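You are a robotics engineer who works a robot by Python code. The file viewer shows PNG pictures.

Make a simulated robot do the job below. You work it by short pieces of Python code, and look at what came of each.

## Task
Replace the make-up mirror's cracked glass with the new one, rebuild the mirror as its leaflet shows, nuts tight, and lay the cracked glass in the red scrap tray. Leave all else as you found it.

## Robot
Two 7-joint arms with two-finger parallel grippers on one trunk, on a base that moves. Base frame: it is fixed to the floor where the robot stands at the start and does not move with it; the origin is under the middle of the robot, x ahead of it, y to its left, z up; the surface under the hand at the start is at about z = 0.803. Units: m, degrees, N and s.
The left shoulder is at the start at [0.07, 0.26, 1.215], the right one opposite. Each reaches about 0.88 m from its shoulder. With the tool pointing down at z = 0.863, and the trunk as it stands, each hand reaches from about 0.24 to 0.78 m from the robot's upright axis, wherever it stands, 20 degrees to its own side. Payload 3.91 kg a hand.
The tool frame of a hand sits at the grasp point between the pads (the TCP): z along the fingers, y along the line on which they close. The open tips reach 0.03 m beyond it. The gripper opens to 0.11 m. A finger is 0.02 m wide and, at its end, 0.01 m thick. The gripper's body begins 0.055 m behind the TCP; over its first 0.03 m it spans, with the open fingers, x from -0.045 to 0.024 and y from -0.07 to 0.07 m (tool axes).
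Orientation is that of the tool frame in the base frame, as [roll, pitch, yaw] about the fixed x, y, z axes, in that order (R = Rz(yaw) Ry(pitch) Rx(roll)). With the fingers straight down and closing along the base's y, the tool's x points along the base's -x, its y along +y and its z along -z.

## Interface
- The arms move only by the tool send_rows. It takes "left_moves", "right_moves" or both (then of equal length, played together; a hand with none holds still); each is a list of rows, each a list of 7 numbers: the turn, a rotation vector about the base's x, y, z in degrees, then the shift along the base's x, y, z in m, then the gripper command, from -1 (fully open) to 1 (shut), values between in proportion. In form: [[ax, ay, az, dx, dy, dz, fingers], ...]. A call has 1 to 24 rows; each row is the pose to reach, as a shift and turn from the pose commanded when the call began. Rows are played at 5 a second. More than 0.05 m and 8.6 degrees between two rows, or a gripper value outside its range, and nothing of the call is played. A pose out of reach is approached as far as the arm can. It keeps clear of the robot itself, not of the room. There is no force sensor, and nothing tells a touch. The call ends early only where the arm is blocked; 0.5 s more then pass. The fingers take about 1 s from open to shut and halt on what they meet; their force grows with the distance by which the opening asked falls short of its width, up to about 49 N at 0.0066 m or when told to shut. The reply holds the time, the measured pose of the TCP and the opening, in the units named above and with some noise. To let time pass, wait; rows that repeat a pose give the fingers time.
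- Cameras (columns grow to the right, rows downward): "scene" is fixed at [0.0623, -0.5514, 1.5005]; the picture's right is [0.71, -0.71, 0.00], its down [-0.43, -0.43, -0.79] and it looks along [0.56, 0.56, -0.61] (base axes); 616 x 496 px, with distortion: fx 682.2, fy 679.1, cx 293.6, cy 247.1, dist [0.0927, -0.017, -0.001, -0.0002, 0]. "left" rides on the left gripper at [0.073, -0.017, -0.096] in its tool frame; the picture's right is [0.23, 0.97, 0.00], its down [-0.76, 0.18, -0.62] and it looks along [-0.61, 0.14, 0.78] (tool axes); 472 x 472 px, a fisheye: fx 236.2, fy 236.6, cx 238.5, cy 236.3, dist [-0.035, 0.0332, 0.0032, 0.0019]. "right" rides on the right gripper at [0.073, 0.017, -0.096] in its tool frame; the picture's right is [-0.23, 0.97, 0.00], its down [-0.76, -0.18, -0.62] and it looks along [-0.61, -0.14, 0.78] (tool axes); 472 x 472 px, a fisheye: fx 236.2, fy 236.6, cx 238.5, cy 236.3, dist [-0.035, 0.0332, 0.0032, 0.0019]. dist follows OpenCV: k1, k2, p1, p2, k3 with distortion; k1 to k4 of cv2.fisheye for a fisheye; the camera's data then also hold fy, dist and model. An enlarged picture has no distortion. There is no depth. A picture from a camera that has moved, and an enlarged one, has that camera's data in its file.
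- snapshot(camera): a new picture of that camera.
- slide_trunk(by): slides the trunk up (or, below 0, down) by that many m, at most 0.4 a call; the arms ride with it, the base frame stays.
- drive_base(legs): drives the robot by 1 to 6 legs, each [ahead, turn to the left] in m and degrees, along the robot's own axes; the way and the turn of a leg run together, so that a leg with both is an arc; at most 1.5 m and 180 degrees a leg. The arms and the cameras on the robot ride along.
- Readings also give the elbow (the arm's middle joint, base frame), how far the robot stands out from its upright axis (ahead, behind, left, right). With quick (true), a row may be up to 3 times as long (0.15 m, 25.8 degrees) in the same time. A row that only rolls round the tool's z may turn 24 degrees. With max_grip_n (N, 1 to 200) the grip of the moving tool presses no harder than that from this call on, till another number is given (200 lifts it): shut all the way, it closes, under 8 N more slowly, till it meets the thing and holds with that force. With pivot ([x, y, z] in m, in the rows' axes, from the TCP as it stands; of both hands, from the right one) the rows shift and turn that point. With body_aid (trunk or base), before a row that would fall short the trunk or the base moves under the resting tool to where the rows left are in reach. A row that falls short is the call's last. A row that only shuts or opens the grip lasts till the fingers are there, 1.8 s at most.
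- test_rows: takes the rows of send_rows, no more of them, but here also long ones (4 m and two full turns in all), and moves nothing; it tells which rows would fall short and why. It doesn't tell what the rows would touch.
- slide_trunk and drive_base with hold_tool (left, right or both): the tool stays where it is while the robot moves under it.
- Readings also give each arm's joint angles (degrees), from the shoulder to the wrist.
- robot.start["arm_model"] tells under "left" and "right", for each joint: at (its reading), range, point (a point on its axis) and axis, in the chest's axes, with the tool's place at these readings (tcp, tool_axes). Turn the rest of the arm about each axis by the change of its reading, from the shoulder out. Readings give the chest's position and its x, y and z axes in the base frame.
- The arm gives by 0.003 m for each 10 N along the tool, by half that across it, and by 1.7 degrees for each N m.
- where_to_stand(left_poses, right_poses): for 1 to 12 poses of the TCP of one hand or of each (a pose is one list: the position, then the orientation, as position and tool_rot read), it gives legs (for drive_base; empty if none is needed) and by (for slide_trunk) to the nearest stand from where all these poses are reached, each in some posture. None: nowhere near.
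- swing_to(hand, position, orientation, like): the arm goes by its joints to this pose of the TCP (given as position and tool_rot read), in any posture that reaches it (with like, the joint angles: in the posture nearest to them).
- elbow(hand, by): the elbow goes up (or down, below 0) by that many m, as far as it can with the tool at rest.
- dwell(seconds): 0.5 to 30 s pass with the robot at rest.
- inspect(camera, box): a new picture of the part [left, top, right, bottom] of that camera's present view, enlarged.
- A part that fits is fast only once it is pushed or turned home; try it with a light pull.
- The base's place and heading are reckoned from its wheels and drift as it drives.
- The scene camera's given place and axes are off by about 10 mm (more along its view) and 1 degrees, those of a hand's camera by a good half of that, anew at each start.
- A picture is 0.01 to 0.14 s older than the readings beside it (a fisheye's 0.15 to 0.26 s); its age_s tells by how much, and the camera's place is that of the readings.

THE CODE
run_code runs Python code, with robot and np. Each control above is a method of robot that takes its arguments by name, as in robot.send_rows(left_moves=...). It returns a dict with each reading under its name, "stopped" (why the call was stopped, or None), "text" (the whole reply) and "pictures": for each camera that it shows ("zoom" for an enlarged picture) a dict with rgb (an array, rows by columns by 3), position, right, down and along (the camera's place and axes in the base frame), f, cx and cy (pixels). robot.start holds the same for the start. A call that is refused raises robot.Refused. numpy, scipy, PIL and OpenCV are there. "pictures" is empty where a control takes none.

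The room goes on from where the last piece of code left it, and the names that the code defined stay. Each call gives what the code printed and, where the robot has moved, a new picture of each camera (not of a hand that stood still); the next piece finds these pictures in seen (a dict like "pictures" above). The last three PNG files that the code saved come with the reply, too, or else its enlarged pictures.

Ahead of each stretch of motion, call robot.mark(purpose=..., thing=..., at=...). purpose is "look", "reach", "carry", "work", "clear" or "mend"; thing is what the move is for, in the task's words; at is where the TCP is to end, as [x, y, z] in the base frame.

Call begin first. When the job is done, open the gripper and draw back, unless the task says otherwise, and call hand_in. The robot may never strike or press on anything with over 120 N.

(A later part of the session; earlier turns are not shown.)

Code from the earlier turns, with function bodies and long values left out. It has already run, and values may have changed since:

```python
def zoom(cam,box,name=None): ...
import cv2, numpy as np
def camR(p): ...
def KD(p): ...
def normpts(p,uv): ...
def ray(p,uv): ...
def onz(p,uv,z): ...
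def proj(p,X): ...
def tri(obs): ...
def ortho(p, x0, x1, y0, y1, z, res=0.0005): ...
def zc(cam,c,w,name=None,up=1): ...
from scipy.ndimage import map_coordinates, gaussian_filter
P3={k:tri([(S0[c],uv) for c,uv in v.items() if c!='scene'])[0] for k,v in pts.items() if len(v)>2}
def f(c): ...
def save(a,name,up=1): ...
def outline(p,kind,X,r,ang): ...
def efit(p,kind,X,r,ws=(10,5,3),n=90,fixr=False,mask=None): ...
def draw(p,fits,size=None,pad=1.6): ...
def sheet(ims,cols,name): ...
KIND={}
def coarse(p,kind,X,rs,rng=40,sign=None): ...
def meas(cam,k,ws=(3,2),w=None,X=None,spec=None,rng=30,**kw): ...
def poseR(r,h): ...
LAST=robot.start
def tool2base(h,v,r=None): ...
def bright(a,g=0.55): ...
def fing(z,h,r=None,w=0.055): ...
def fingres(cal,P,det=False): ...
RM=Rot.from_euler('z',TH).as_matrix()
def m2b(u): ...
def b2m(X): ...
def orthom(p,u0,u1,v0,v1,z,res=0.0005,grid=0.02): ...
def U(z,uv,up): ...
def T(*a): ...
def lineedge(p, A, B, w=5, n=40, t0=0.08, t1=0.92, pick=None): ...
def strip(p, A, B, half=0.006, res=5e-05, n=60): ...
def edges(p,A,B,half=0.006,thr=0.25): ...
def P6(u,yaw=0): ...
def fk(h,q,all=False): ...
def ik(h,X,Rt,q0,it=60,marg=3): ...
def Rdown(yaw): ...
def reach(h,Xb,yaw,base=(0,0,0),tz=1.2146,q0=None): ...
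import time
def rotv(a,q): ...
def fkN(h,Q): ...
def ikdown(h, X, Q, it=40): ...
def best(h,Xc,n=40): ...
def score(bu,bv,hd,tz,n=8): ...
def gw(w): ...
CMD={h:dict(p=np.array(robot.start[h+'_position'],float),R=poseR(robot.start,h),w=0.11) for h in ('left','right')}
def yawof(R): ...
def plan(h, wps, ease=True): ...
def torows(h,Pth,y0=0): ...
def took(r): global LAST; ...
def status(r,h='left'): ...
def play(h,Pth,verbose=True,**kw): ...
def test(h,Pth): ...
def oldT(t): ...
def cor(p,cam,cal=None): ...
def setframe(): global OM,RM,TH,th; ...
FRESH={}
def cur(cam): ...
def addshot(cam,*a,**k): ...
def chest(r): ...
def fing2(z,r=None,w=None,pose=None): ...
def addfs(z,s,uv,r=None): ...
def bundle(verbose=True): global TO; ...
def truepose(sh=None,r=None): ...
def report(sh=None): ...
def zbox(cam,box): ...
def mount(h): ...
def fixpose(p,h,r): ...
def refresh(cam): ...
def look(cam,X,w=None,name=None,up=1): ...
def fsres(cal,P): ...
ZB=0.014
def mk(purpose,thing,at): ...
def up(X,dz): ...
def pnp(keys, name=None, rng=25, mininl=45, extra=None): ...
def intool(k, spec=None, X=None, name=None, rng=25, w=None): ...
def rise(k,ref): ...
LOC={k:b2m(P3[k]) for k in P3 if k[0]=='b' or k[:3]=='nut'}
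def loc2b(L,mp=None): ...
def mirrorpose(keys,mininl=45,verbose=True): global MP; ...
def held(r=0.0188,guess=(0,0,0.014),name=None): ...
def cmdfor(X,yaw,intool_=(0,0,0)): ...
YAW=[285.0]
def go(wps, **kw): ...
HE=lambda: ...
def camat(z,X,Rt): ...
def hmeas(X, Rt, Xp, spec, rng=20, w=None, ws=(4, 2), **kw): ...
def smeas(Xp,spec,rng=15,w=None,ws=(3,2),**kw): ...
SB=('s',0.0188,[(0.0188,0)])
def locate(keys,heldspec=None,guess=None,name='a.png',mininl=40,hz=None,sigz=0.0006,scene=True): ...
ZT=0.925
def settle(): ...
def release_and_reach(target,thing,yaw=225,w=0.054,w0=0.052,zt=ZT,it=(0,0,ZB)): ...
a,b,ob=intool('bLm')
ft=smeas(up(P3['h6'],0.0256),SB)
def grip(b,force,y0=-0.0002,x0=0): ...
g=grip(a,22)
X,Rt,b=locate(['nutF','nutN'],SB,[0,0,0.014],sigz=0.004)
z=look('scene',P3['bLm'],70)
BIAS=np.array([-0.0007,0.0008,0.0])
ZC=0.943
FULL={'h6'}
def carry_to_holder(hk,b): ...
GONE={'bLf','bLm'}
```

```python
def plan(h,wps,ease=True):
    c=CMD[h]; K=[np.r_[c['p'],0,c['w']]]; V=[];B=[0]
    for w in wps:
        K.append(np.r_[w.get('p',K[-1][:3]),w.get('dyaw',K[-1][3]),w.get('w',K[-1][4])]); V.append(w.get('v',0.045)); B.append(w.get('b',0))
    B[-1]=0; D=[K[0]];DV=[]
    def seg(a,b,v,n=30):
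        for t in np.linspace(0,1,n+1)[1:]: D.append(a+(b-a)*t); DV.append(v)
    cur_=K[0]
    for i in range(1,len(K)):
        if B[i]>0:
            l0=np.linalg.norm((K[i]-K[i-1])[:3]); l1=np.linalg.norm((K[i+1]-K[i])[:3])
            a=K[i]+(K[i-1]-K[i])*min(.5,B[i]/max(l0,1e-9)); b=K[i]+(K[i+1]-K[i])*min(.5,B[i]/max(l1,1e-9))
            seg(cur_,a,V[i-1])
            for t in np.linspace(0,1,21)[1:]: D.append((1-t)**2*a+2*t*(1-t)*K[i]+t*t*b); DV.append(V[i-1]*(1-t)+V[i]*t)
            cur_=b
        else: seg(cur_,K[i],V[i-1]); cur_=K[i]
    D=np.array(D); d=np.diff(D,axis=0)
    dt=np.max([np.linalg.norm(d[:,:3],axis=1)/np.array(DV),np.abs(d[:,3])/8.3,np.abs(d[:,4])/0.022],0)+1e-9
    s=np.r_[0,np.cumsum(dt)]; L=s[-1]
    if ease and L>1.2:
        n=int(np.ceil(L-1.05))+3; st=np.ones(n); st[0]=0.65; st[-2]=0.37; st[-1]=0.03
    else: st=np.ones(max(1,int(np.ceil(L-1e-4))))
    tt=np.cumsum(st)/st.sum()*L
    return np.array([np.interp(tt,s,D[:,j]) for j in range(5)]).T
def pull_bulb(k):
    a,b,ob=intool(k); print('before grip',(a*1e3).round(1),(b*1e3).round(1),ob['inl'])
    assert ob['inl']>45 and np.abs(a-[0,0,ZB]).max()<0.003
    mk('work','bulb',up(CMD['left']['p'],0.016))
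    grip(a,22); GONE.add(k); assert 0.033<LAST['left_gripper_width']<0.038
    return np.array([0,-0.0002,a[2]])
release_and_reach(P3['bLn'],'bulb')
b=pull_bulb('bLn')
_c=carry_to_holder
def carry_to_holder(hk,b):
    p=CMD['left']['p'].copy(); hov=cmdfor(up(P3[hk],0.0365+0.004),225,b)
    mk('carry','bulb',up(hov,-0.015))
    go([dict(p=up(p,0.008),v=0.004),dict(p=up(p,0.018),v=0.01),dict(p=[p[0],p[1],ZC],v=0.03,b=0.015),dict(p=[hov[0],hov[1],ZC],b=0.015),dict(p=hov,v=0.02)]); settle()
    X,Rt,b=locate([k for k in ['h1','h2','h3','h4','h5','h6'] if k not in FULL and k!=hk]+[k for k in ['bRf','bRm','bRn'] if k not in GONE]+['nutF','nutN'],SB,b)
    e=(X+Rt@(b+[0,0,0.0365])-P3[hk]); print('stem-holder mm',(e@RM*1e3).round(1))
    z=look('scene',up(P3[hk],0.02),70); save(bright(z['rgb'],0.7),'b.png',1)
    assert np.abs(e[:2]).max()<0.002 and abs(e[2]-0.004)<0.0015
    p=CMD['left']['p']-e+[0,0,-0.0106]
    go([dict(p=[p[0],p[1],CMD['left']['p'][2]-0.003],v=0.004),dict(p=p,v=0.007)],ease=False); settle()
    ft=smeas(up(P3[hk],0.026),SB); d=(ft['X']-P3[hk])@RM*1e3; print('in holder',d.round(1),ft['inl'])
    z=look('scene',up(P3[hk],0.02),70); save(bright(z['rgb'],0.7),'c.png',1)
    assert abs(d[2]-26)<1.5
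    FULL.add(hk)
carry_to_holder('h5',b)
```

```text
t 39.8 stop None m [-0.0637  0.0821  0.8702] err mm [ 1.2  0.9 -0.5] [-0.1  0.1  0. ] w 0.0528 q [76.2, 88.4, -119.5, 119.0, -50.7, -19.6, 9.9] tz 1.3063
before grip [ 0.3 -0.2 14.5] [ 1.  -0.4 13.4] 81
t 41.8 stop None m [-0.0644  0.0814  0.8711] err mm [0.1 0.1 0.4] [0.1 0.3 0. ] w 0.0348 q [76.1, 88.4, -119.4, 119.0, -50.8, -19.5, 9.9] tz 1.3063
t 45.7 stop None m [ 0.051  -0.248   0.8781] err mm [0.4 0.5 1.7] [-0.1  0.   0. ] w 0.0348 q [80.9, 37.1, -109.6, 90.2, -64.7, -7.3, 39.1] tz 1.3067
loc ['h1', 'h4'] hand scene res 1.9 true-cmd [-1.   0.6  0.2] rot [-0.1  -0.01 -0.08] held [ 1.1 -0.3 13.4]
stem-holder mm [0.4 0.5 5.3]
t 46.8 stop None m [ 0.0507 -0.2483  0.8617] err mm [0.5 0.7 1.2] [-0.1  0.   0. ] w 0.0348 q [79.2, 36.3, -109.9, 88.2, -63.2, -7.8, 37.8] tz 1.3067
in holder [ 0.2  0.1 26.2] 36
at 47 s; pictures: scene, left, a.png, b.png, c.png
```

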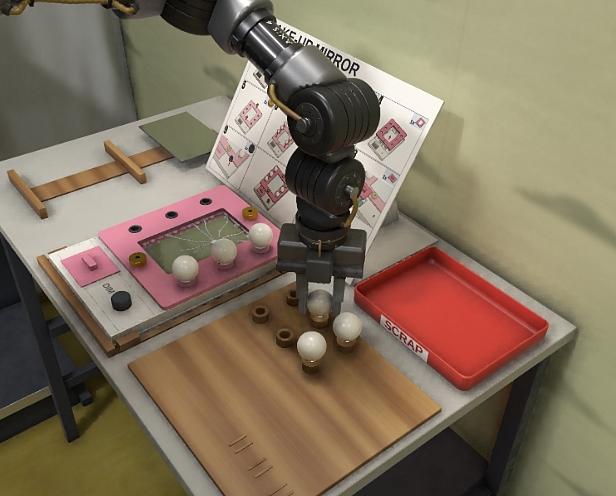

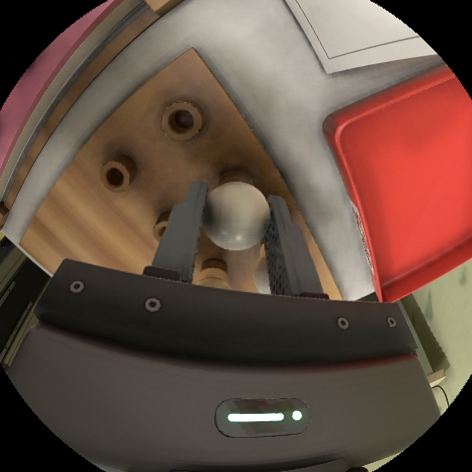

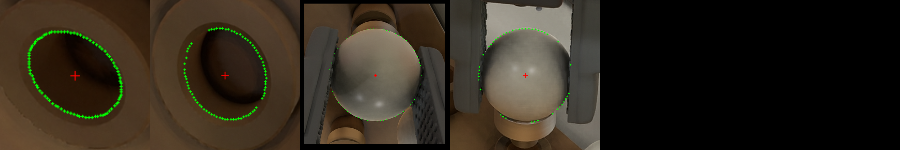

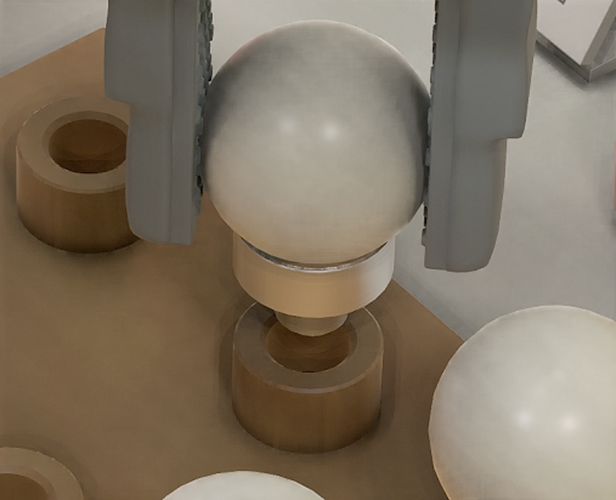

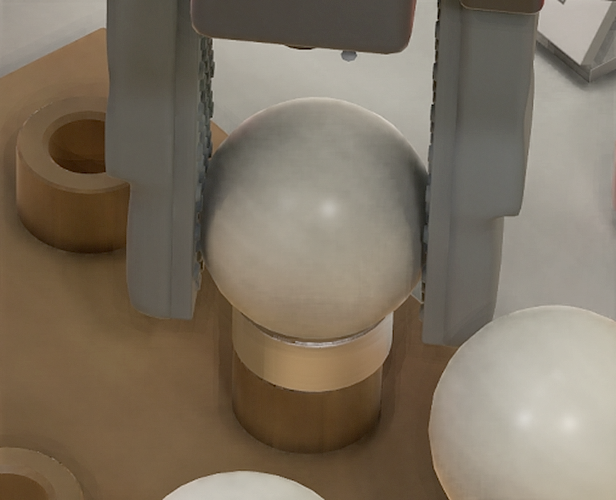

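```python
def pull_bulb(k):
    a,b,ob=intool(k); print('before grip',(a*1e3).round(1),(b*1e3).round(1),ob['inl'])
    assert ob['inl']>45 and np.abs(b-[0,0,ZB]).max()<0.003
    mk('work','bulb',up(CMD['left']['p'],0.016))
    grip(b,22); GONE.add(k); assert 0.033<LAST['left_gripper_width']<0.038
    return np.array([0,-0.0002,b[2]])
ZC=0.915
release_and_reach(P3['bRn'],'bulb',zt=0.92)
b=pull_bulb('bRn')
carry_to_holder('h2',b)
```

```text
t 50.6 stop None m [-0.0644 -0.0833  0.8718] err mm [ 0.3 -0.7  1.1] [-0.1 -0.1  0. ] w 0.0539 q [76.1, 62.1, -114.2, 123.9, -61.8, -25.1, 43.1] tz 1.305
before grip [ 1.2 -0.1 15.5] [ 0.9 -0.  16. ] 81
t 52.2 stop None m [-0.0645 -0.0828  0.8705] err mm [-0.6 -0.6 -0.2] [-0.1 -0.1  0. ] w 0.035 q [76.0, 62.3, -114.0, 123.6, -61.7, -25.0, 42.8] tz 1.3061
t 55.1 stop None m [-0.0091 -0.2499  0.8772] err mm [-0.  -1.3 -0.8] [-0.1 -0.1  0. ] w 0.035 q [78.9, 37.3, -108.2, 102.3, -67.3, -13.9, 50.0] tz 1.3087
loc ['h1', 'h4'] hand scene res 1.0 true-cmd [-0.5 -0.6 -0.4] rot [-0.01 -0.06 -0.07] held [-0.1 -0.2 14.1]
stem-holder mm [ 0.2 -1.5  5.6]
Traceback (most recent call last):
  File "code50", line 11, in <module>
    carry_to_holder('h2',b)
    ~~~~~~~~~~~~~~~^^^^^^^^
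  File "code49", line 42, in carry_to_holder
    assert np.abs(e[:2]).max()<0.002 and abs(e[2]-0.004)<0.0015
           ^^^^^^^^^^^^^^^^^^^^^^^^^^^^^^^^^^^^^^^^^^^^^^^^^^^^
AssertionError
at 55 s; pictures: scene, left, a.png, b.png
```

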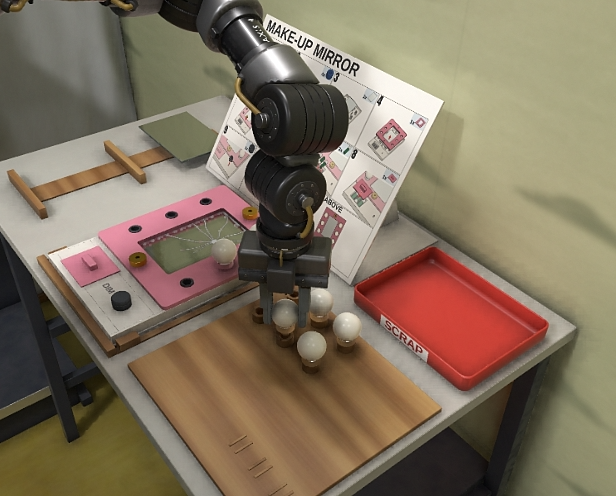

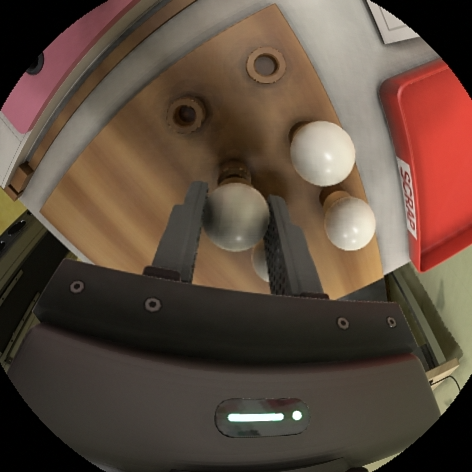

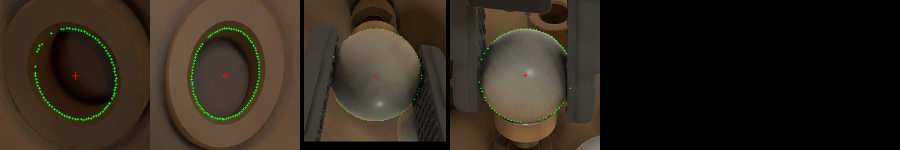

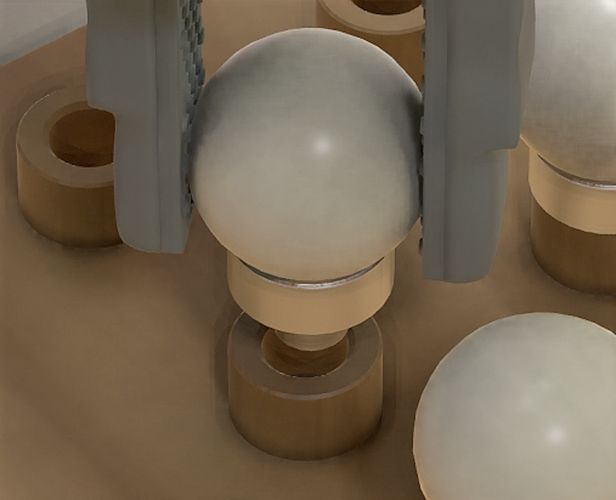

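```python
def insert_holder(hk,e):
    p=CMD['left']['p']-e+[0,0,-0.0106]
    go([dict(p=[p[0],p[1],CMD['left']['p'][2]-e[2]+0.0012],v=0.004),dict(p=p,v=0.007)],ease=False); settle()
    ft=smeas(up(P3[hk],0.026),SB); d=(ft['X']-P3[hk])@RM*1e3; print('in holder',d.round(1),ft['inl'])
    z=look('scene',up(P3[hk],0.02),70); save(bright(z['rgb'],0.7),'c.png',1)
    assert abs(d[2]-26)<1.5
    FULL.add(hk)
def carry_to_holder(hk,b):
    p=CMD['left']['p'].copy(); b=np.array([0,-0.0002,0.014]); hov=cmdfor(up(P3[hk],0.0365+0.004),225,b)
    mk('carry','bulb',up(hov,-0.015))
    go([dict(p=up(p,0.008),v=0.004),dict(p=up(p,0.018),v=0.01),dict(p=[p[0],p[1],ZC],v=0.03,b=0.015),dict(p=[hov[0],hov[1],ZC],b=0.015),dict(p=hov,v=0.02)]); settle()
    X,Rt,b=locate([k for k in ['h1','h2','h3','h4','h5','h6'] if k not in FULL and k!=hk]+[k for k in ['bRf','bRm','bRn'] if k not in GONE]+['nutF','nutN']+['p'+k for k in FULL if 'p'+k in P3],SB,b)
    e=(X+Rt@(b+[0,0,0.0365])-P3[hk]); print('stem-holder mm',(e@RM*1e3).round(1))
    z=look('scene',up(P3[hk],0.02),70); save(bright(z['rgb'],0.7),'b.png',1)
    assert np.abs(e[:2]).max()<0.0025 and abs(e[2]-0.004)<0.0025
    insert_holder(hk,e)
insert_holder('h2',RM@np.array([0.2,-1.5,5.6])*1e-3)
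release_and_reach(P3['bRf'],'bulb',zt=0.92)
for hk in sorted(FULL):
    ft=smeas(up(P3[hk],0.026),SB); X=onz(ft['q'],ft['uv'],P3[hk][2]+0.0256); print(hk,(X-P3[hk])@RM*1e3,ft['inl'])
    if ft['inl']>55: P3['p'+hk]=X; KIND['p'+hk]=SB
```

```text
t 56.1 stop None m [-0.0089 -0.2471  0.8618] err mm [ 0.6 -0.2  0. ] [-0.1 -0.1  0. ] w 0.035 q [77.0, 37.1, -108.5, 100.7, -65.7, -15.0, 48.4] tz 1.3088
in holder [-0.5  0.9 26.4] 52
t 59.6 stop None m [ 0.0666 -0.0828  0.8705] err mm [-0.5 -0.1 -0.2] [-0.4 -0.2  0. ] w 0.0539 q [78.0, 59.3, -110.1, 96.4, -60.0, -9.3, 21.9] tz 1.3129
h2 [-0.0946  1.4073 25.6   ] 80
h3 [ 1.1921  1.2063 25.6   ] 84
h5 [ 0.9594  0.8223 25.6   ] 71
h6 [ 0.6518  0.5548 25.6   ] 82
at 60 s; pictures: scene, left, c.png
```

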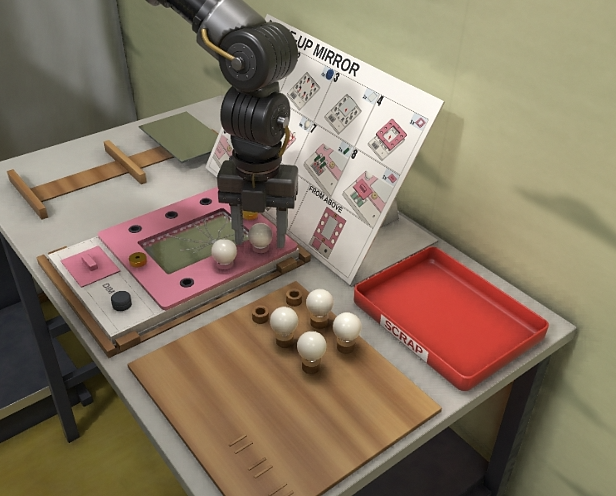

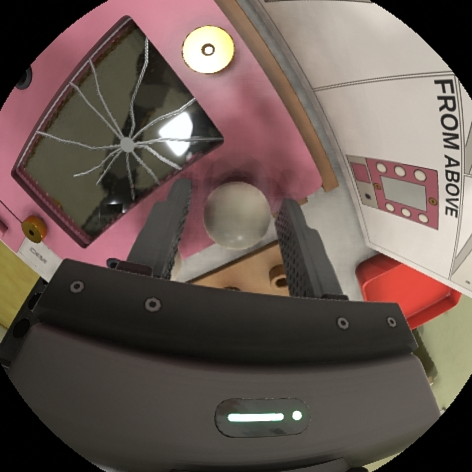

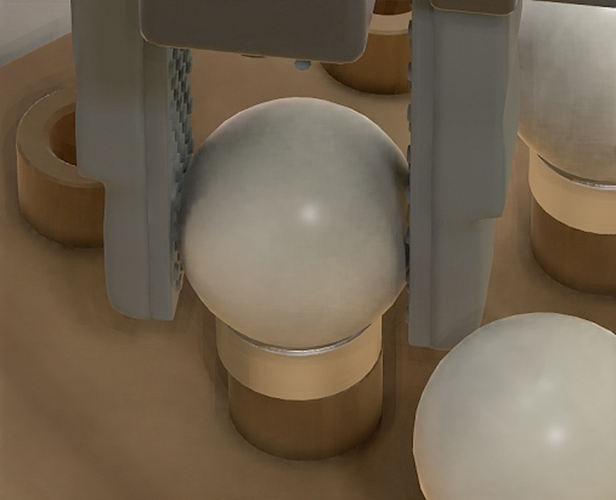

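```python
def parked(verbose=True):
    for hk in sorted(FULL):
        ft=smeas(up(P3[hk],0.0263),SB)
        if ft and ft['inl']>55 and abs(ft['r']/0.0188-1)<0.02:
            X=onz(ft['q'],ft['uv'],P3[hk][2]+0.0263); P3['p'+hk]=X; KIND['p'+hk]=SB
            if verbose: print(hk,((X-P3[hk])@RM*1e3).round(1),ft['inl'],end=' | ')
parked()
def pull_bulb(k):
    a,b,ob=intool(k); print('before grip',(a*1e3).round(1),(b*1e3).round(1),ob['inl'])
    assert ob['inl']>45 and np.abs(b-[0,0,ZB]).max()<0.0035
    mk('work','bulb',up(CMD['left']['p'],0.016))
    grip(b,22); GONE.add(k); assert 0.033<LAST['left_gripper_width']<0.038
    return np.array([0,-0.0002,0.014])
b=pull_bulb('bRf'); carry_to_holder('h4',b)
release_and_reach(P3['bRm'],'bulb',zt=0.92); parked()
b=pull_bulb('bRm'); carry_to_holder('h1',b)
```

```text
h2 [-0.5  0.8 26.3] 80 | h3 [ 0.8  0.7 26.3] 84 | h5 [ 0.5  0.3 26.3] 71 | h6 [ 0.2  0.  26.3] 83 | before grip [ 1.   0.2 13.9] [ 0.9  0.2 14.1] 83
t 61.2 stop None m [ 0.0671 -0.083   0.87  ] err mm [-0.9 -0.5 -0.7] [-0.4 -0.2  0. ] w 0.0347 q [77.9, 59.3, -110.1, 96.2, -59.9, -9.2, 21.8] tz 1.3129
t 63.6 stop None m [ 0.0507 -0.1903  0.8772] err mm [0.1 0.3 1.2] [-0.1 -0.1 -0.1] w 0.0347 q [80.4, 45.4, -109.5, 96.0, -64.2, -9.4, 35.9] tz 1.305
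loc ['bRm'] hand  res 0.3 true-cmd [-0.8  0.4 -0. ] rot [-0.01 -0.    0.01] held [ 0.3 -0.2 13.2]
stem-holder mm [ 0.1 -0.2  4.7]
t 64.5 stop None m [ 0.0496 -0.1915  0.8615] err mm [-1.1 -0.8  0.9] [-0.2 -0.1 -0.1] w 0.0347 q [78.6, 44.9, -109.7, 94.3, -62.6, -10.1, 34.7] tz 1.305
in holder [-0.3  0.5 26.3] 54
t 67.5 stop None m [ 0.0004 -0.0825  0.8714] err mm [-0.7  0.3  0.7] [-0.1  0.1 -0.2] w 0.055 q [77.8, 61.8, -112.5, 110.8, -60.2, -16.6, 31.9] tz 1.3089
h2 [-0.5  0.8 26.3] 80 | h3 [ 0.8  0.7 26.3] 84 | h4 [-0.3  0.3 26.3] 71 | h5 [ 0.5  0.3 26.3] 73 | h6 [ 0.2  0.  26.3] 82 | before grip [ 0.1 -0.  14.4] [ 0.3 -0.1 14.1] 82
t 69.2 stop None m [ 0.0006 -0.0823  0.871 ] err mm [-0.8  0.4  0.3] [-0.1  0.1 -0.2] w 0.0347 q [77.7, 61.8, -112.4, 110.7, -60.2, -16.6, 31.8] tz 1.3089
t 71.5 stop None m [-0.0099 -0.1912  0.8765] err mm [-0.7 -0.5  0.5] [-0.1  0.1 -0.1] w 0.0347 q [79.8, 45.9, -110.4, 108.9, -65.5, -15.4, 47.2] tz 1.3026
loc ['ph5', 'ph4', 'ph6'] hand  res 0.3 true-cmd [-0.9 -0.1  0.9] rot [-0.17 -0.07 -0.08] held [ 0.1 -0.2 13.6]
stem-holder mm [-0.1 -1.   5.3]
t 72.4 stop None m [-0.01   -0.1892  0.8614] err mm [-0.8  0.6  1.3] [ 0.   0.  -0.1] w 0.0347 q [78.0, 45.6, -110.7, 107.0, -64.0, -16.3, 45.5] tz 1.3027
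in holder [-0.1  0.4 26.3] 52
at 72 s; pictures: scene, left, a.png, b.png, c.png
```

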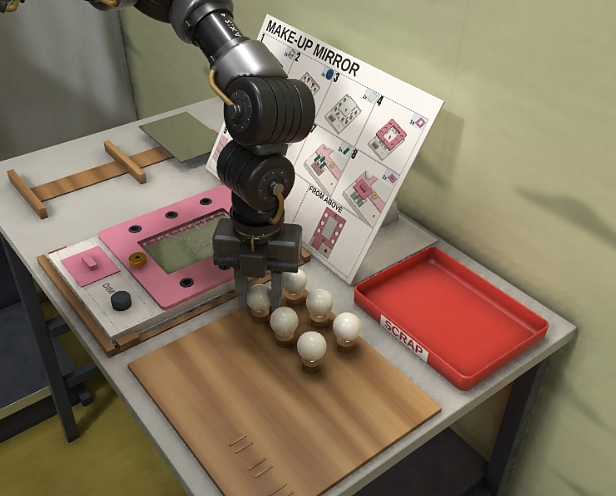

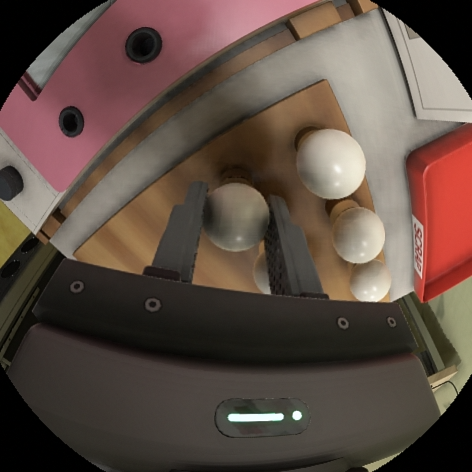

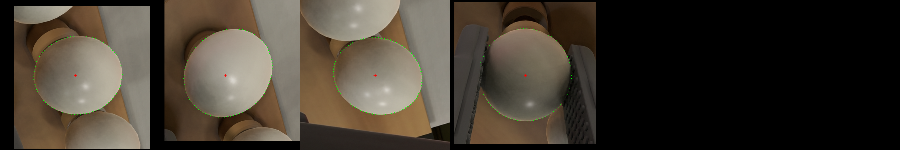

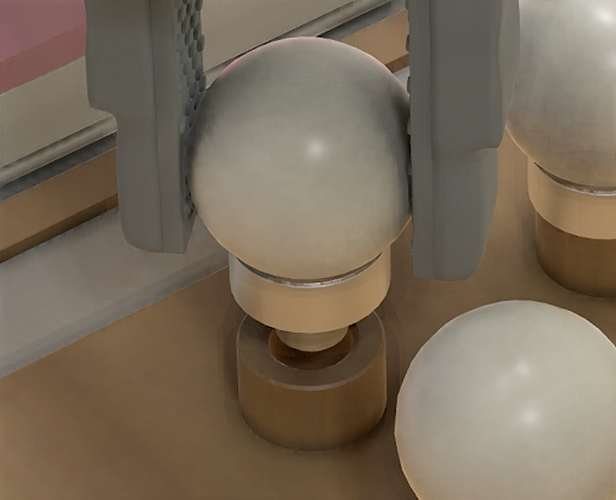

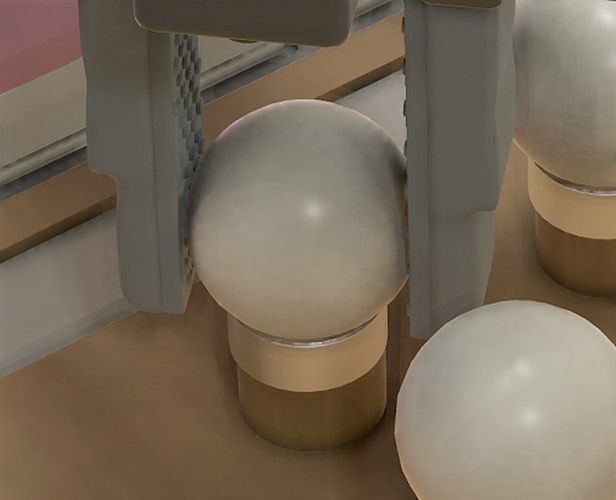

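```python
X,Rt,b=locate(['ph5','ph4','ph6'],SB,[0.0001,-0.0002,0.0136],name=None)
z=look('scene',P3['nutN'],30); save(bright(z['rgb'],0.7),'a.png',1.5); zn=z
z=look('scene',up(P3['bRn'],-0.027),30); save(bright(z['rgb'],0.45),'b.png',1.5); zs=z
z=look('left',up(P3['bRm'],-0.027),79); save(bright(z['rgb'],0.45),'c.png',1.5); zs2=z
for nm,z in (('nut',zn),('sock',zs)): print(nm,z['f'],np.linalg.norm(P3['nutN']-cor(z,'scene')['position']))
```

```text
loc [] hand scene res 0.3 true-cmd [-0.3  1.1  0.2] rot [ 0. -0. -0.] held [ 0.1 -0.3 13.7]
nut 10577.8 1.054955862323303
sock 10577.8 1.054955862323303
at 72 s; pictures: a.png, b.png, c.png
```

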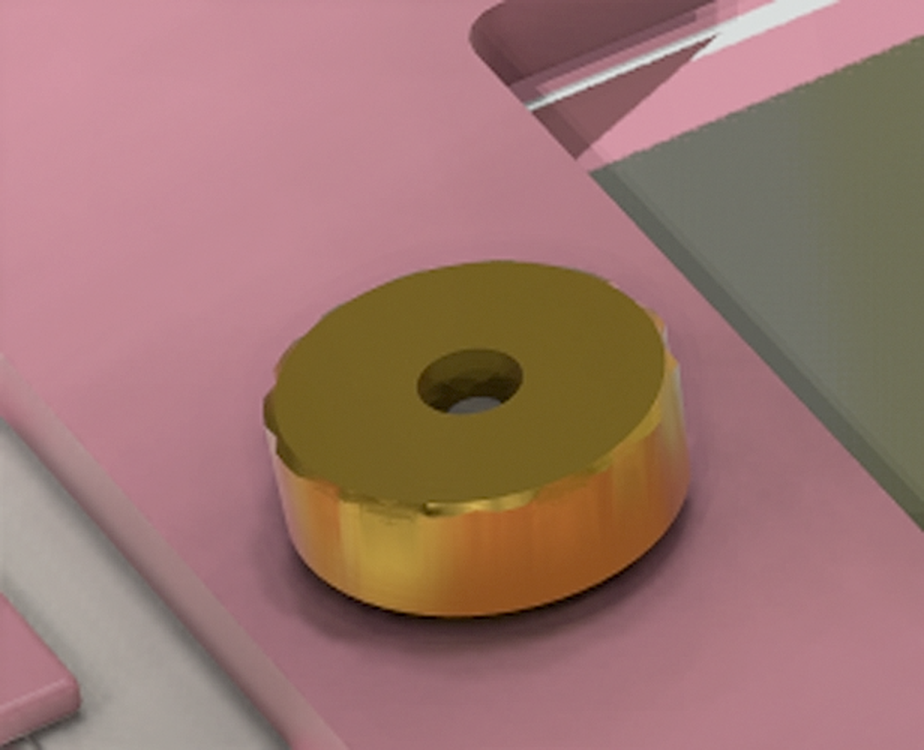

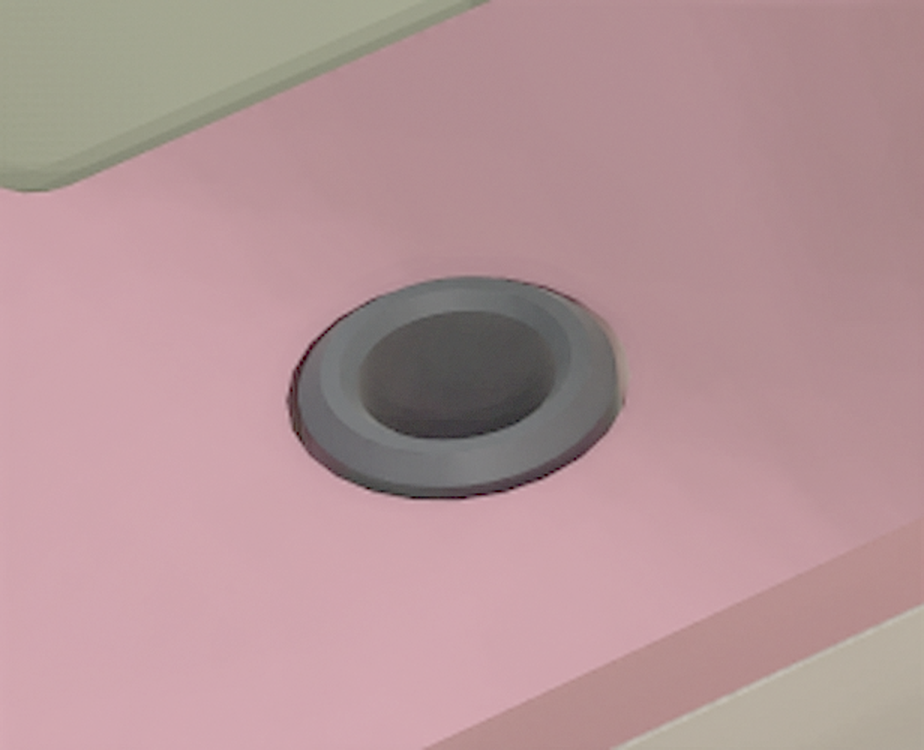

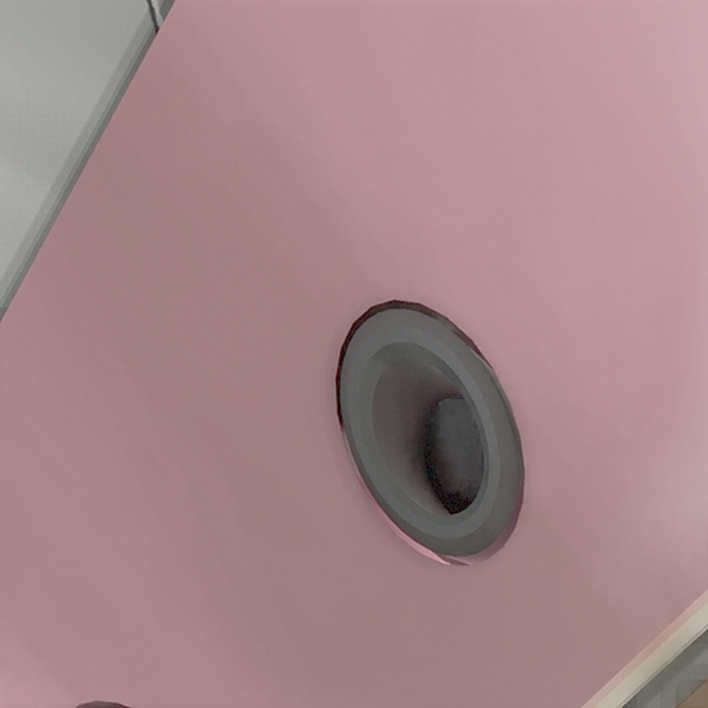

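```python
ft=smeas(P3['nutN'],KIND['nutN']); print('nutN',(ft['X']-P3['nutN'])@RM*1e3)
ZN=0.8608
tg=np.array([*onz(ft['q'],ft['uv'],P3['nutN'][2])[:2],ZN])
p=CMD['left']['p'].copy(); g=cmdfor(tg,130)
mk('clear','bulb',p); play('left',np.array([[*p,0,0.052]]),verbose=False)
mk('reach','near nut',g)
go([dict(p=[p[0],p[1],0.915],v=0.03,b=0.012),dict(p=[g[0],g[1],0.895],yaw=140,w=0.044,b=0.02),dict(p=g,yaw=130,v=0.02)]); settle()
print(LAST['text'])
SK=['sLf','sLm','sLn','sRf','sRm','sRn']
for s in SK:
    L=LOC['b'+s[1:]].copy(); L[2]=0.8300; LOC[s]=L; P3[s]=loc2b(L); KIND[s]=('c',0.0062,[(0.0062,1)])
ims=[]
for s in SK:
    ft=smeas(P3[s],KIND[s],rng=8)
    if ft: print(s,((onz(ft['q'],ft['uv'],0.83)-P3[s])@RM*1e3).round(2),round(ft['r'],5),ft['inl']); ims.append(ft['im'])
    ft=hmeas(CMD['left']['p']+RM@BIAS,CMD['left']['R'],P3[s],KIND[s],rng=15,ws=(3,2))
    if ft: print('  hand',((onz(ft['q'],ft['uv'],0.83)-P3[s])@RM*1e3).round(2),round(ft['r'],5),ft['inl']); ims.append(ft['im'])
sheet(ims,6,'b.png')
X,Rt,_=locate(['nutN','nutF'])
```

```text
nutN [-0.0289 -0.0564  0.0769]
t 77.0 stop None m [-0.1001 -0.001   0.8621] err mm [ 0.6 -0.3  1.3] [-0.1  0.1  0.1] w 0.0439 q [73.7, 76.2, -119.1, 128.7, -54.2, -29.5, -64.7] tz 1.2991
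time_s: 77.0
left_position: [0.4782, 0.1675, 0.8621]
left_tool_rot: [179.9, 0.0, -58.3]
left_gripper_width: 0.0439
left_joint angles: [73.7, 76.2, -119.1, 128.7, -54.2, -29.5, -64.7]
left_elbow: [0.5341, 0.3644, 1.2527]
right_position: [0.0106, -0.5038, 1.0149]
right_tool_rot: [-179.9, 0.1, 100.4]
right_gripper_width: 0.1099
right_joint angles: [114.7, 62.9, -129.4, 141.4, -70.8, -6.3, -156.5]
right_elbow: [-0.1781, -0.6125, 1.3622]
left joints allow a turn about the tool's z of: [100.0, -230.0]
trunk travel left (down, up): [-0.813, 0.127]
robot x, y, heading: [0.0031, 0.0004, -39.4]
stands out: [0.392, 0.284, 0.696, 0.66]
chest position: [0.0, 0.0006, 1.2991]
chest axes: [[0.7692, -0.639, -0.0001], [0.639, 0.7692, -0.0001], [0.0002, 0.0, 1.0]]
sLf [0.08 0.22 0.  ] 0.00618 90
sLm [0.05 0.13 0.  ] 0.00617 90
  hand [ 0.46 -0.27  0.  ] 0.00627 86
sLn [-2.43 -1.06  0.  ] 0.00615 27
  hand [ 0.24 -0.15  0.  ] 0.00628 81
sRf [-0.03  0.04  0.  ] 0.00622 90
sRm [0.02 0.1  0.  ] 0.00623 89
sRn [ 0.03  0.08 -0.  ] 0.00623 90
  hand [ 0.25 -0.78  0.  ] 0.00628 86
loc ['nutN']   res 0.1 true-cmd [-0.8  1.3  0.1] rot [0.01 0.   0.  ] held None
at 77 s; pictures: scene, left, b.png, a.png
```

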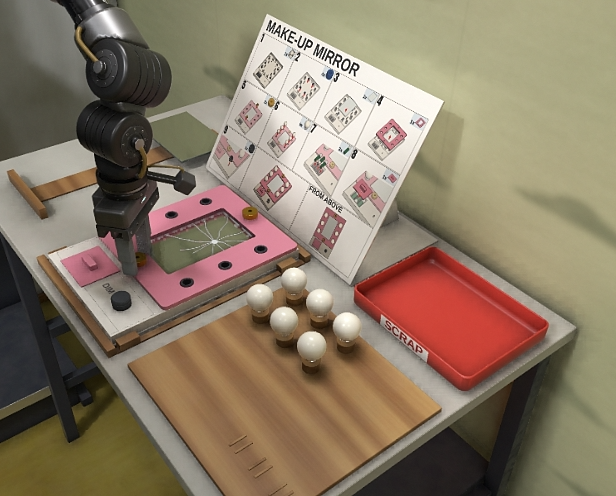

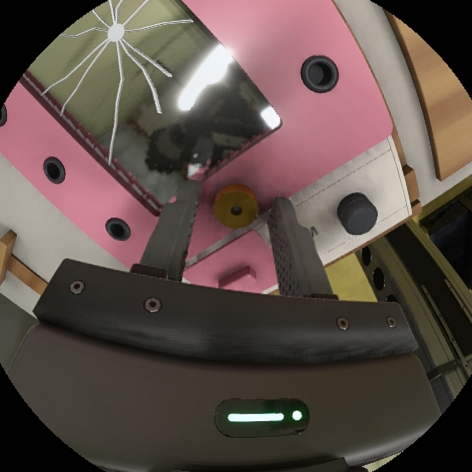

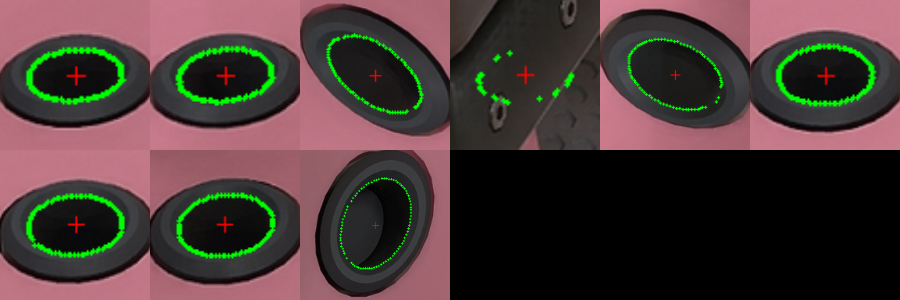

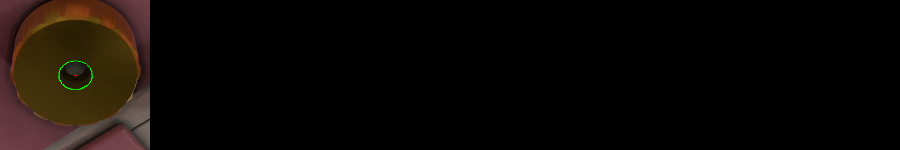

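```python
X,Rt,_=locate(['nutN','sLm','sLn','sRn','sRm'])
b=Rt.T@(P3['nutN']-X); print('nut in tool',b*1e3)
mk('work','near nut',CMD['left']['p'])
grip(b,32)
def roll(deg,w=None,dz=0,step=23.5,**kw):
    p=CMD['left']['p'].copy(); w=CMD['left']['w'] if w is None else w
    n=int(np.ceil(abs(deg)/step-0.9))+2; st=np.ones(n); st[0]=0.45; st[-1]=0.45; t=np.cumsum(st)/st.sum()
    r=play('left',np.array([[*up(p,dz*a),deg*a,w] for a in t]),**kw); YAW[0]+=deg; return r
roll(225); settle()
def nutz(k,name=None):
    ft=smeas(up(P3[k],0.002),('c',0.0033,[(0.0033,1),(0.0130,0)]),rng=25)
    if name: save(bright(look('scene',P3[k],45)['rgb'],0.7),name,1.3)
    if ft is None: return None
    t=((P3[k]-ft['o'])[:2]@ft['d'][:2])/(ft['d'][:2]@ft['d'][:2]); d=(ft['o']+t*ft['d']-P3[k])@RM*1e3; print('scene nut',d.round(2),ft['inl'],round(ft['r'],5)); return d
nutz('nutN','b.png')
X,Rt,b=locate(['sLm','sLn','sRn','sRm','sLf','sRf'],KIND['nutN'],b,scene=True,sigz=0.002)
print((X+Rt@b-P3['nutN'])@RM*1e3)
```

```text
loc ['nutN', 'sLm', 'sLn', 'sRn']   res 0.4 true-cmd [-1.   1.5 -0.4] rot [-0.06 -0.    0.01] held None
nut in tool [ 0.6709  0.1466 19.4621]
t 78.4 stop None m [-0.0995 -0.0023  0.8609] err mm [ 1.  -0.8  0.1] [-0.1  0.   0.2] w 0.0245 q [73.6, 76.1, -118.9, 128.6, -54.2, -29.6, -64.6] tz 1.2991
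t 81.0 stop None m [-0.1025 -0.0007  0.8615] err mm [-1.8  1.2  0.7] [-0.   0.4  0.3] w 0.0242 q [69.4, 76.4, -113.9, 128.4, -55.8, -29.3, 160.4] tz 1.3005
scene nut [ 4.71 -1.84 -1.34] 41 0.00303
loc [] hand  res 0.3 true-cmd [-0.7  0.8  0. ] rot [0. 0. 0.] held [-0.2 -0.3 19. ]
[ 0.3505 -1.1048  0.879 ]
at 81 s; pictures: scene, left, b.png, a.png
```

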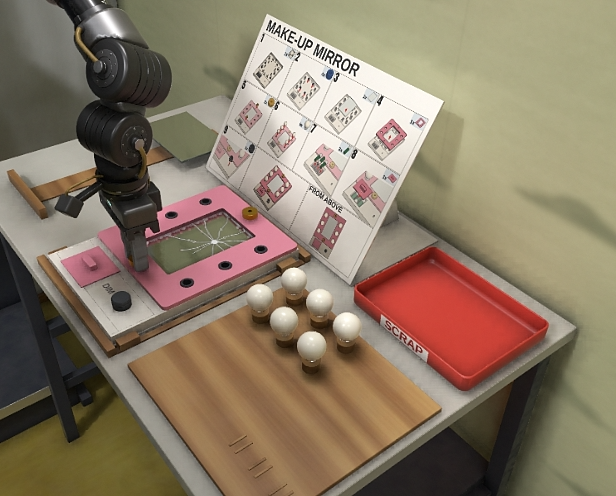

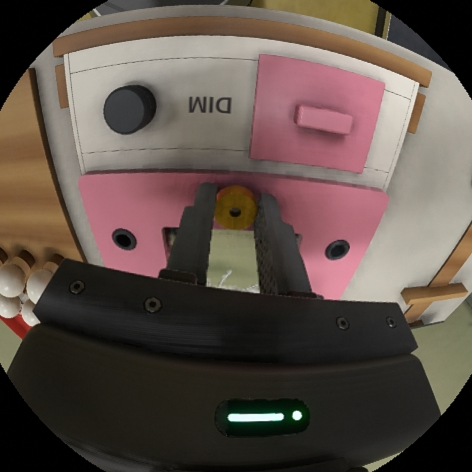

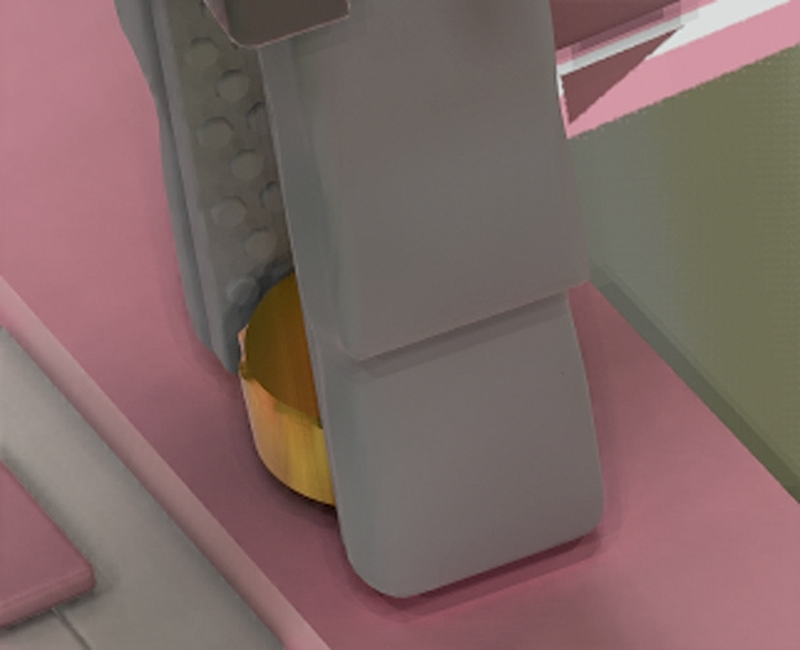

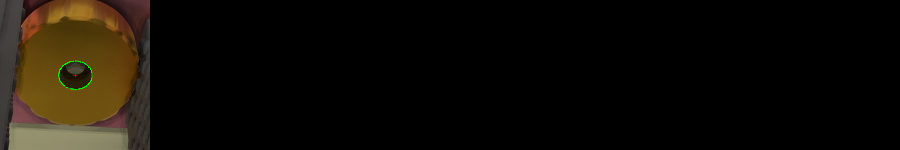

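```python
def warp_to(z,zref):
    H,W=zref['rgb'].shape[:2]; s=zref['f']/z['f']
    M=np.array([[s,0,zref['cx']-s*z['cx']],[0,s,zref['cy']-s*z['cy']]])
    return cv2.warpAffine(z['rgb'],M,(W,H),flags=cv2.INTER_CUBIC)
z=look('scene',P3['nutN'],30)
sheet([bright(zn['rgb'],.7),bright(warp_to(z,zn),.7)],2,'a.png')
print(z['f'],z['cx'],z['cy'],zn['cx'],zn['cy'])
z=look('left',P3['nutN'],79); save(bright(z['rgb'],.6),'b.png',1.5)
X0=CMD['left']['p']+RM@BIAS
for s in ['sLn','sRn']:
    ft=hmeas(X0,CMD['left']['R'],P3[s],KIND[s],rng=60,ws=(3,2)); print(s,(ft['X']-P3[s])@RM*1e3,ft['inl'],ft['r'])
```

```text
10577.8 2723.8 96.2 2723.8 96.2
sLn [-4.4683  0.7664  0.0247] 81 0.0062335693676070225
sRn [5.5454 1.377  0.0434] 90 0.00624903517770597
at 81 s; pictures: a.png, b.png
```

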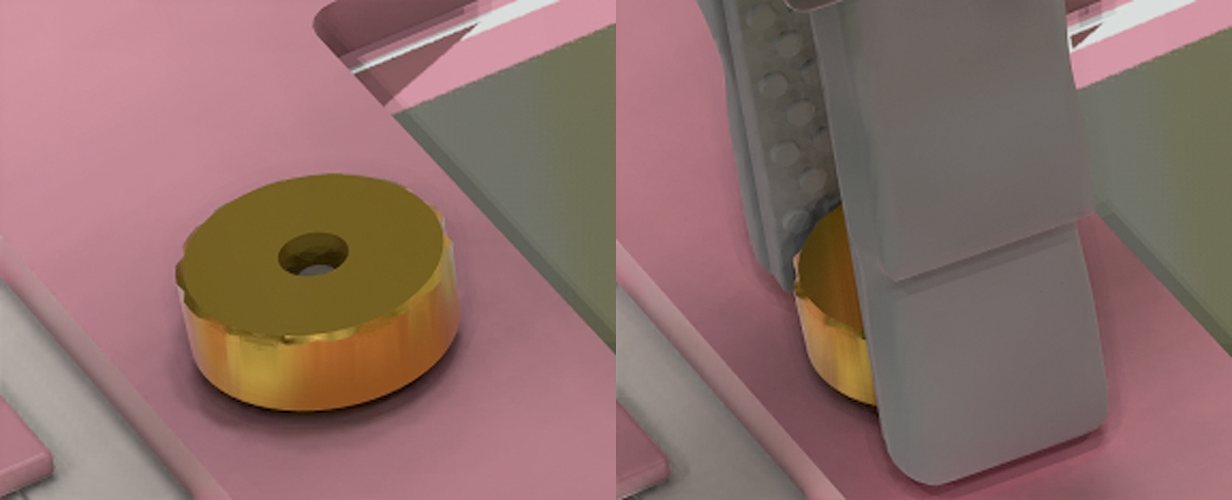

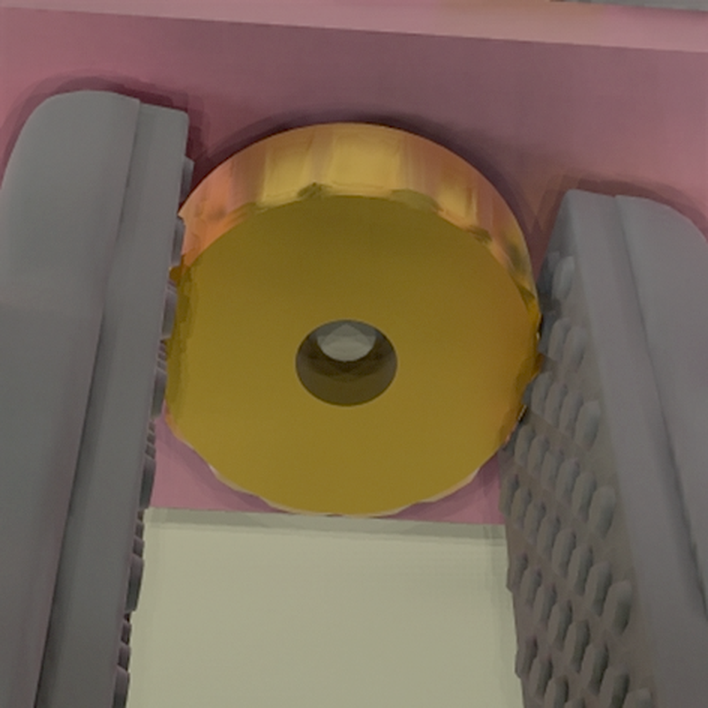

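```python
z=look('scene',P3['nutN'],30)
A=bright(zn['rgb'],.7)[190:430,160:280]; B=bright(warp_to(z,zn),.7)[190:430,160:280]
ims=[cv2.resize(i,None,fx=4,fy=4,interpolation=cv2.INTER_CUBIC) for i in (A,B)]
ga,gb=[i[...,2] for i in ims]
sheet(ims+[np.dstack([ga,gb,gb])],3,'a.png')
for x in (215,225,235,245):
    out=[]
    for im in (zn['rgb'],warp_to(z,zn)):
        col=gaussian_filter(im[360:425,x-2:x+3,0].astype(float).mean(1),1); g=np.gradient(col); j=g.argmin(); out.append(360+j+0.5*(g[j-1]-g[j+1])/(g[j-1]-2*g[j]+g[j+1]))
    print(x,np.round(out,2))
```

```text
215 [385.56 385.55]
225 [392.16 392.08]
235 [397.1  397.03]
245 [401.26 401.01]
at 81 s; pictures: a.png
```

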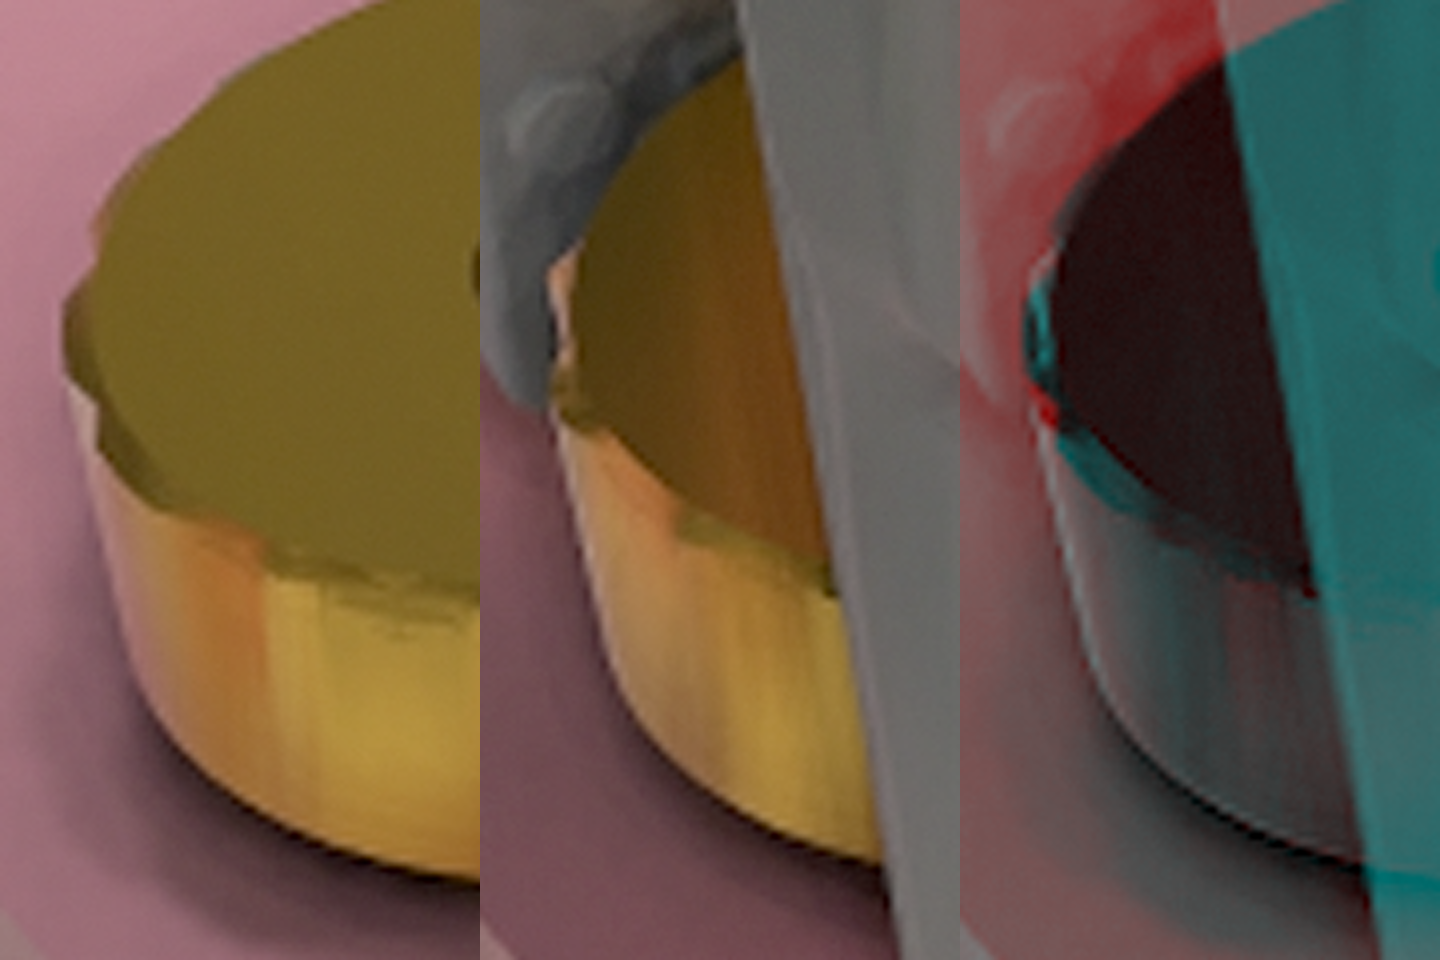

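```python
def rimrise(zref,k,xs=(215,225,235,245),y0=330,y1=425):
    z=look('scene',P3[k],30); out=[]
    for x in xs:
        o=[]
        for im in (zref['rgb'],warp_to(z,zref)):
            col=gaussian_filter(im[y0:y1,x-2:x+3,0].astype(float).mean(1),1); g=np.gradient(col); j=g[1:-1].argmin()+1; o.append(y0+j)
        out.append((o[0]-o[1])*0.128)
    print('rise mm',np.round(out,2)); sheet([bright(zref['rgb'],.7),bright(warp_to(z,zref),.7)],2,'b.png')
p=CMD['left']['p'].copy()
mk('work','near nut',up(p,0.003))
go([dict(p=up(p,0.003),v=0.0015)],ease=False); settle()
rimrise(zn,'nutN')
X,Rt,b=locate(['sLn','sRn'],KIND['nutN'],b,scene=False,sigz=0.003)
print((X+Rt@b-P3['nutN'])@RM*1e3)
```

```text
t 81.7 stop None m [-0.1024 -0.0005  0.8616] err mm [-1.6  1.4 -2.2] [0.2 0.5 0.4] w 0.0242 q [69.5, 76.3, -113.8, 128.6, -56.2, -29.3, 161.0] tz 1.299
rise mm [0.38 0.26 0.26 0.26]
loc ['sLn'] hand  res 0.1 true-cmd [-1.9  1.8 -2.6] rot [0.   0.02 0.07] held [-0.2 -0.3 19. ]
[-0.8764 -0.0534  1.2395]
at 82 s; pictures: scene, b.png, a.png
```

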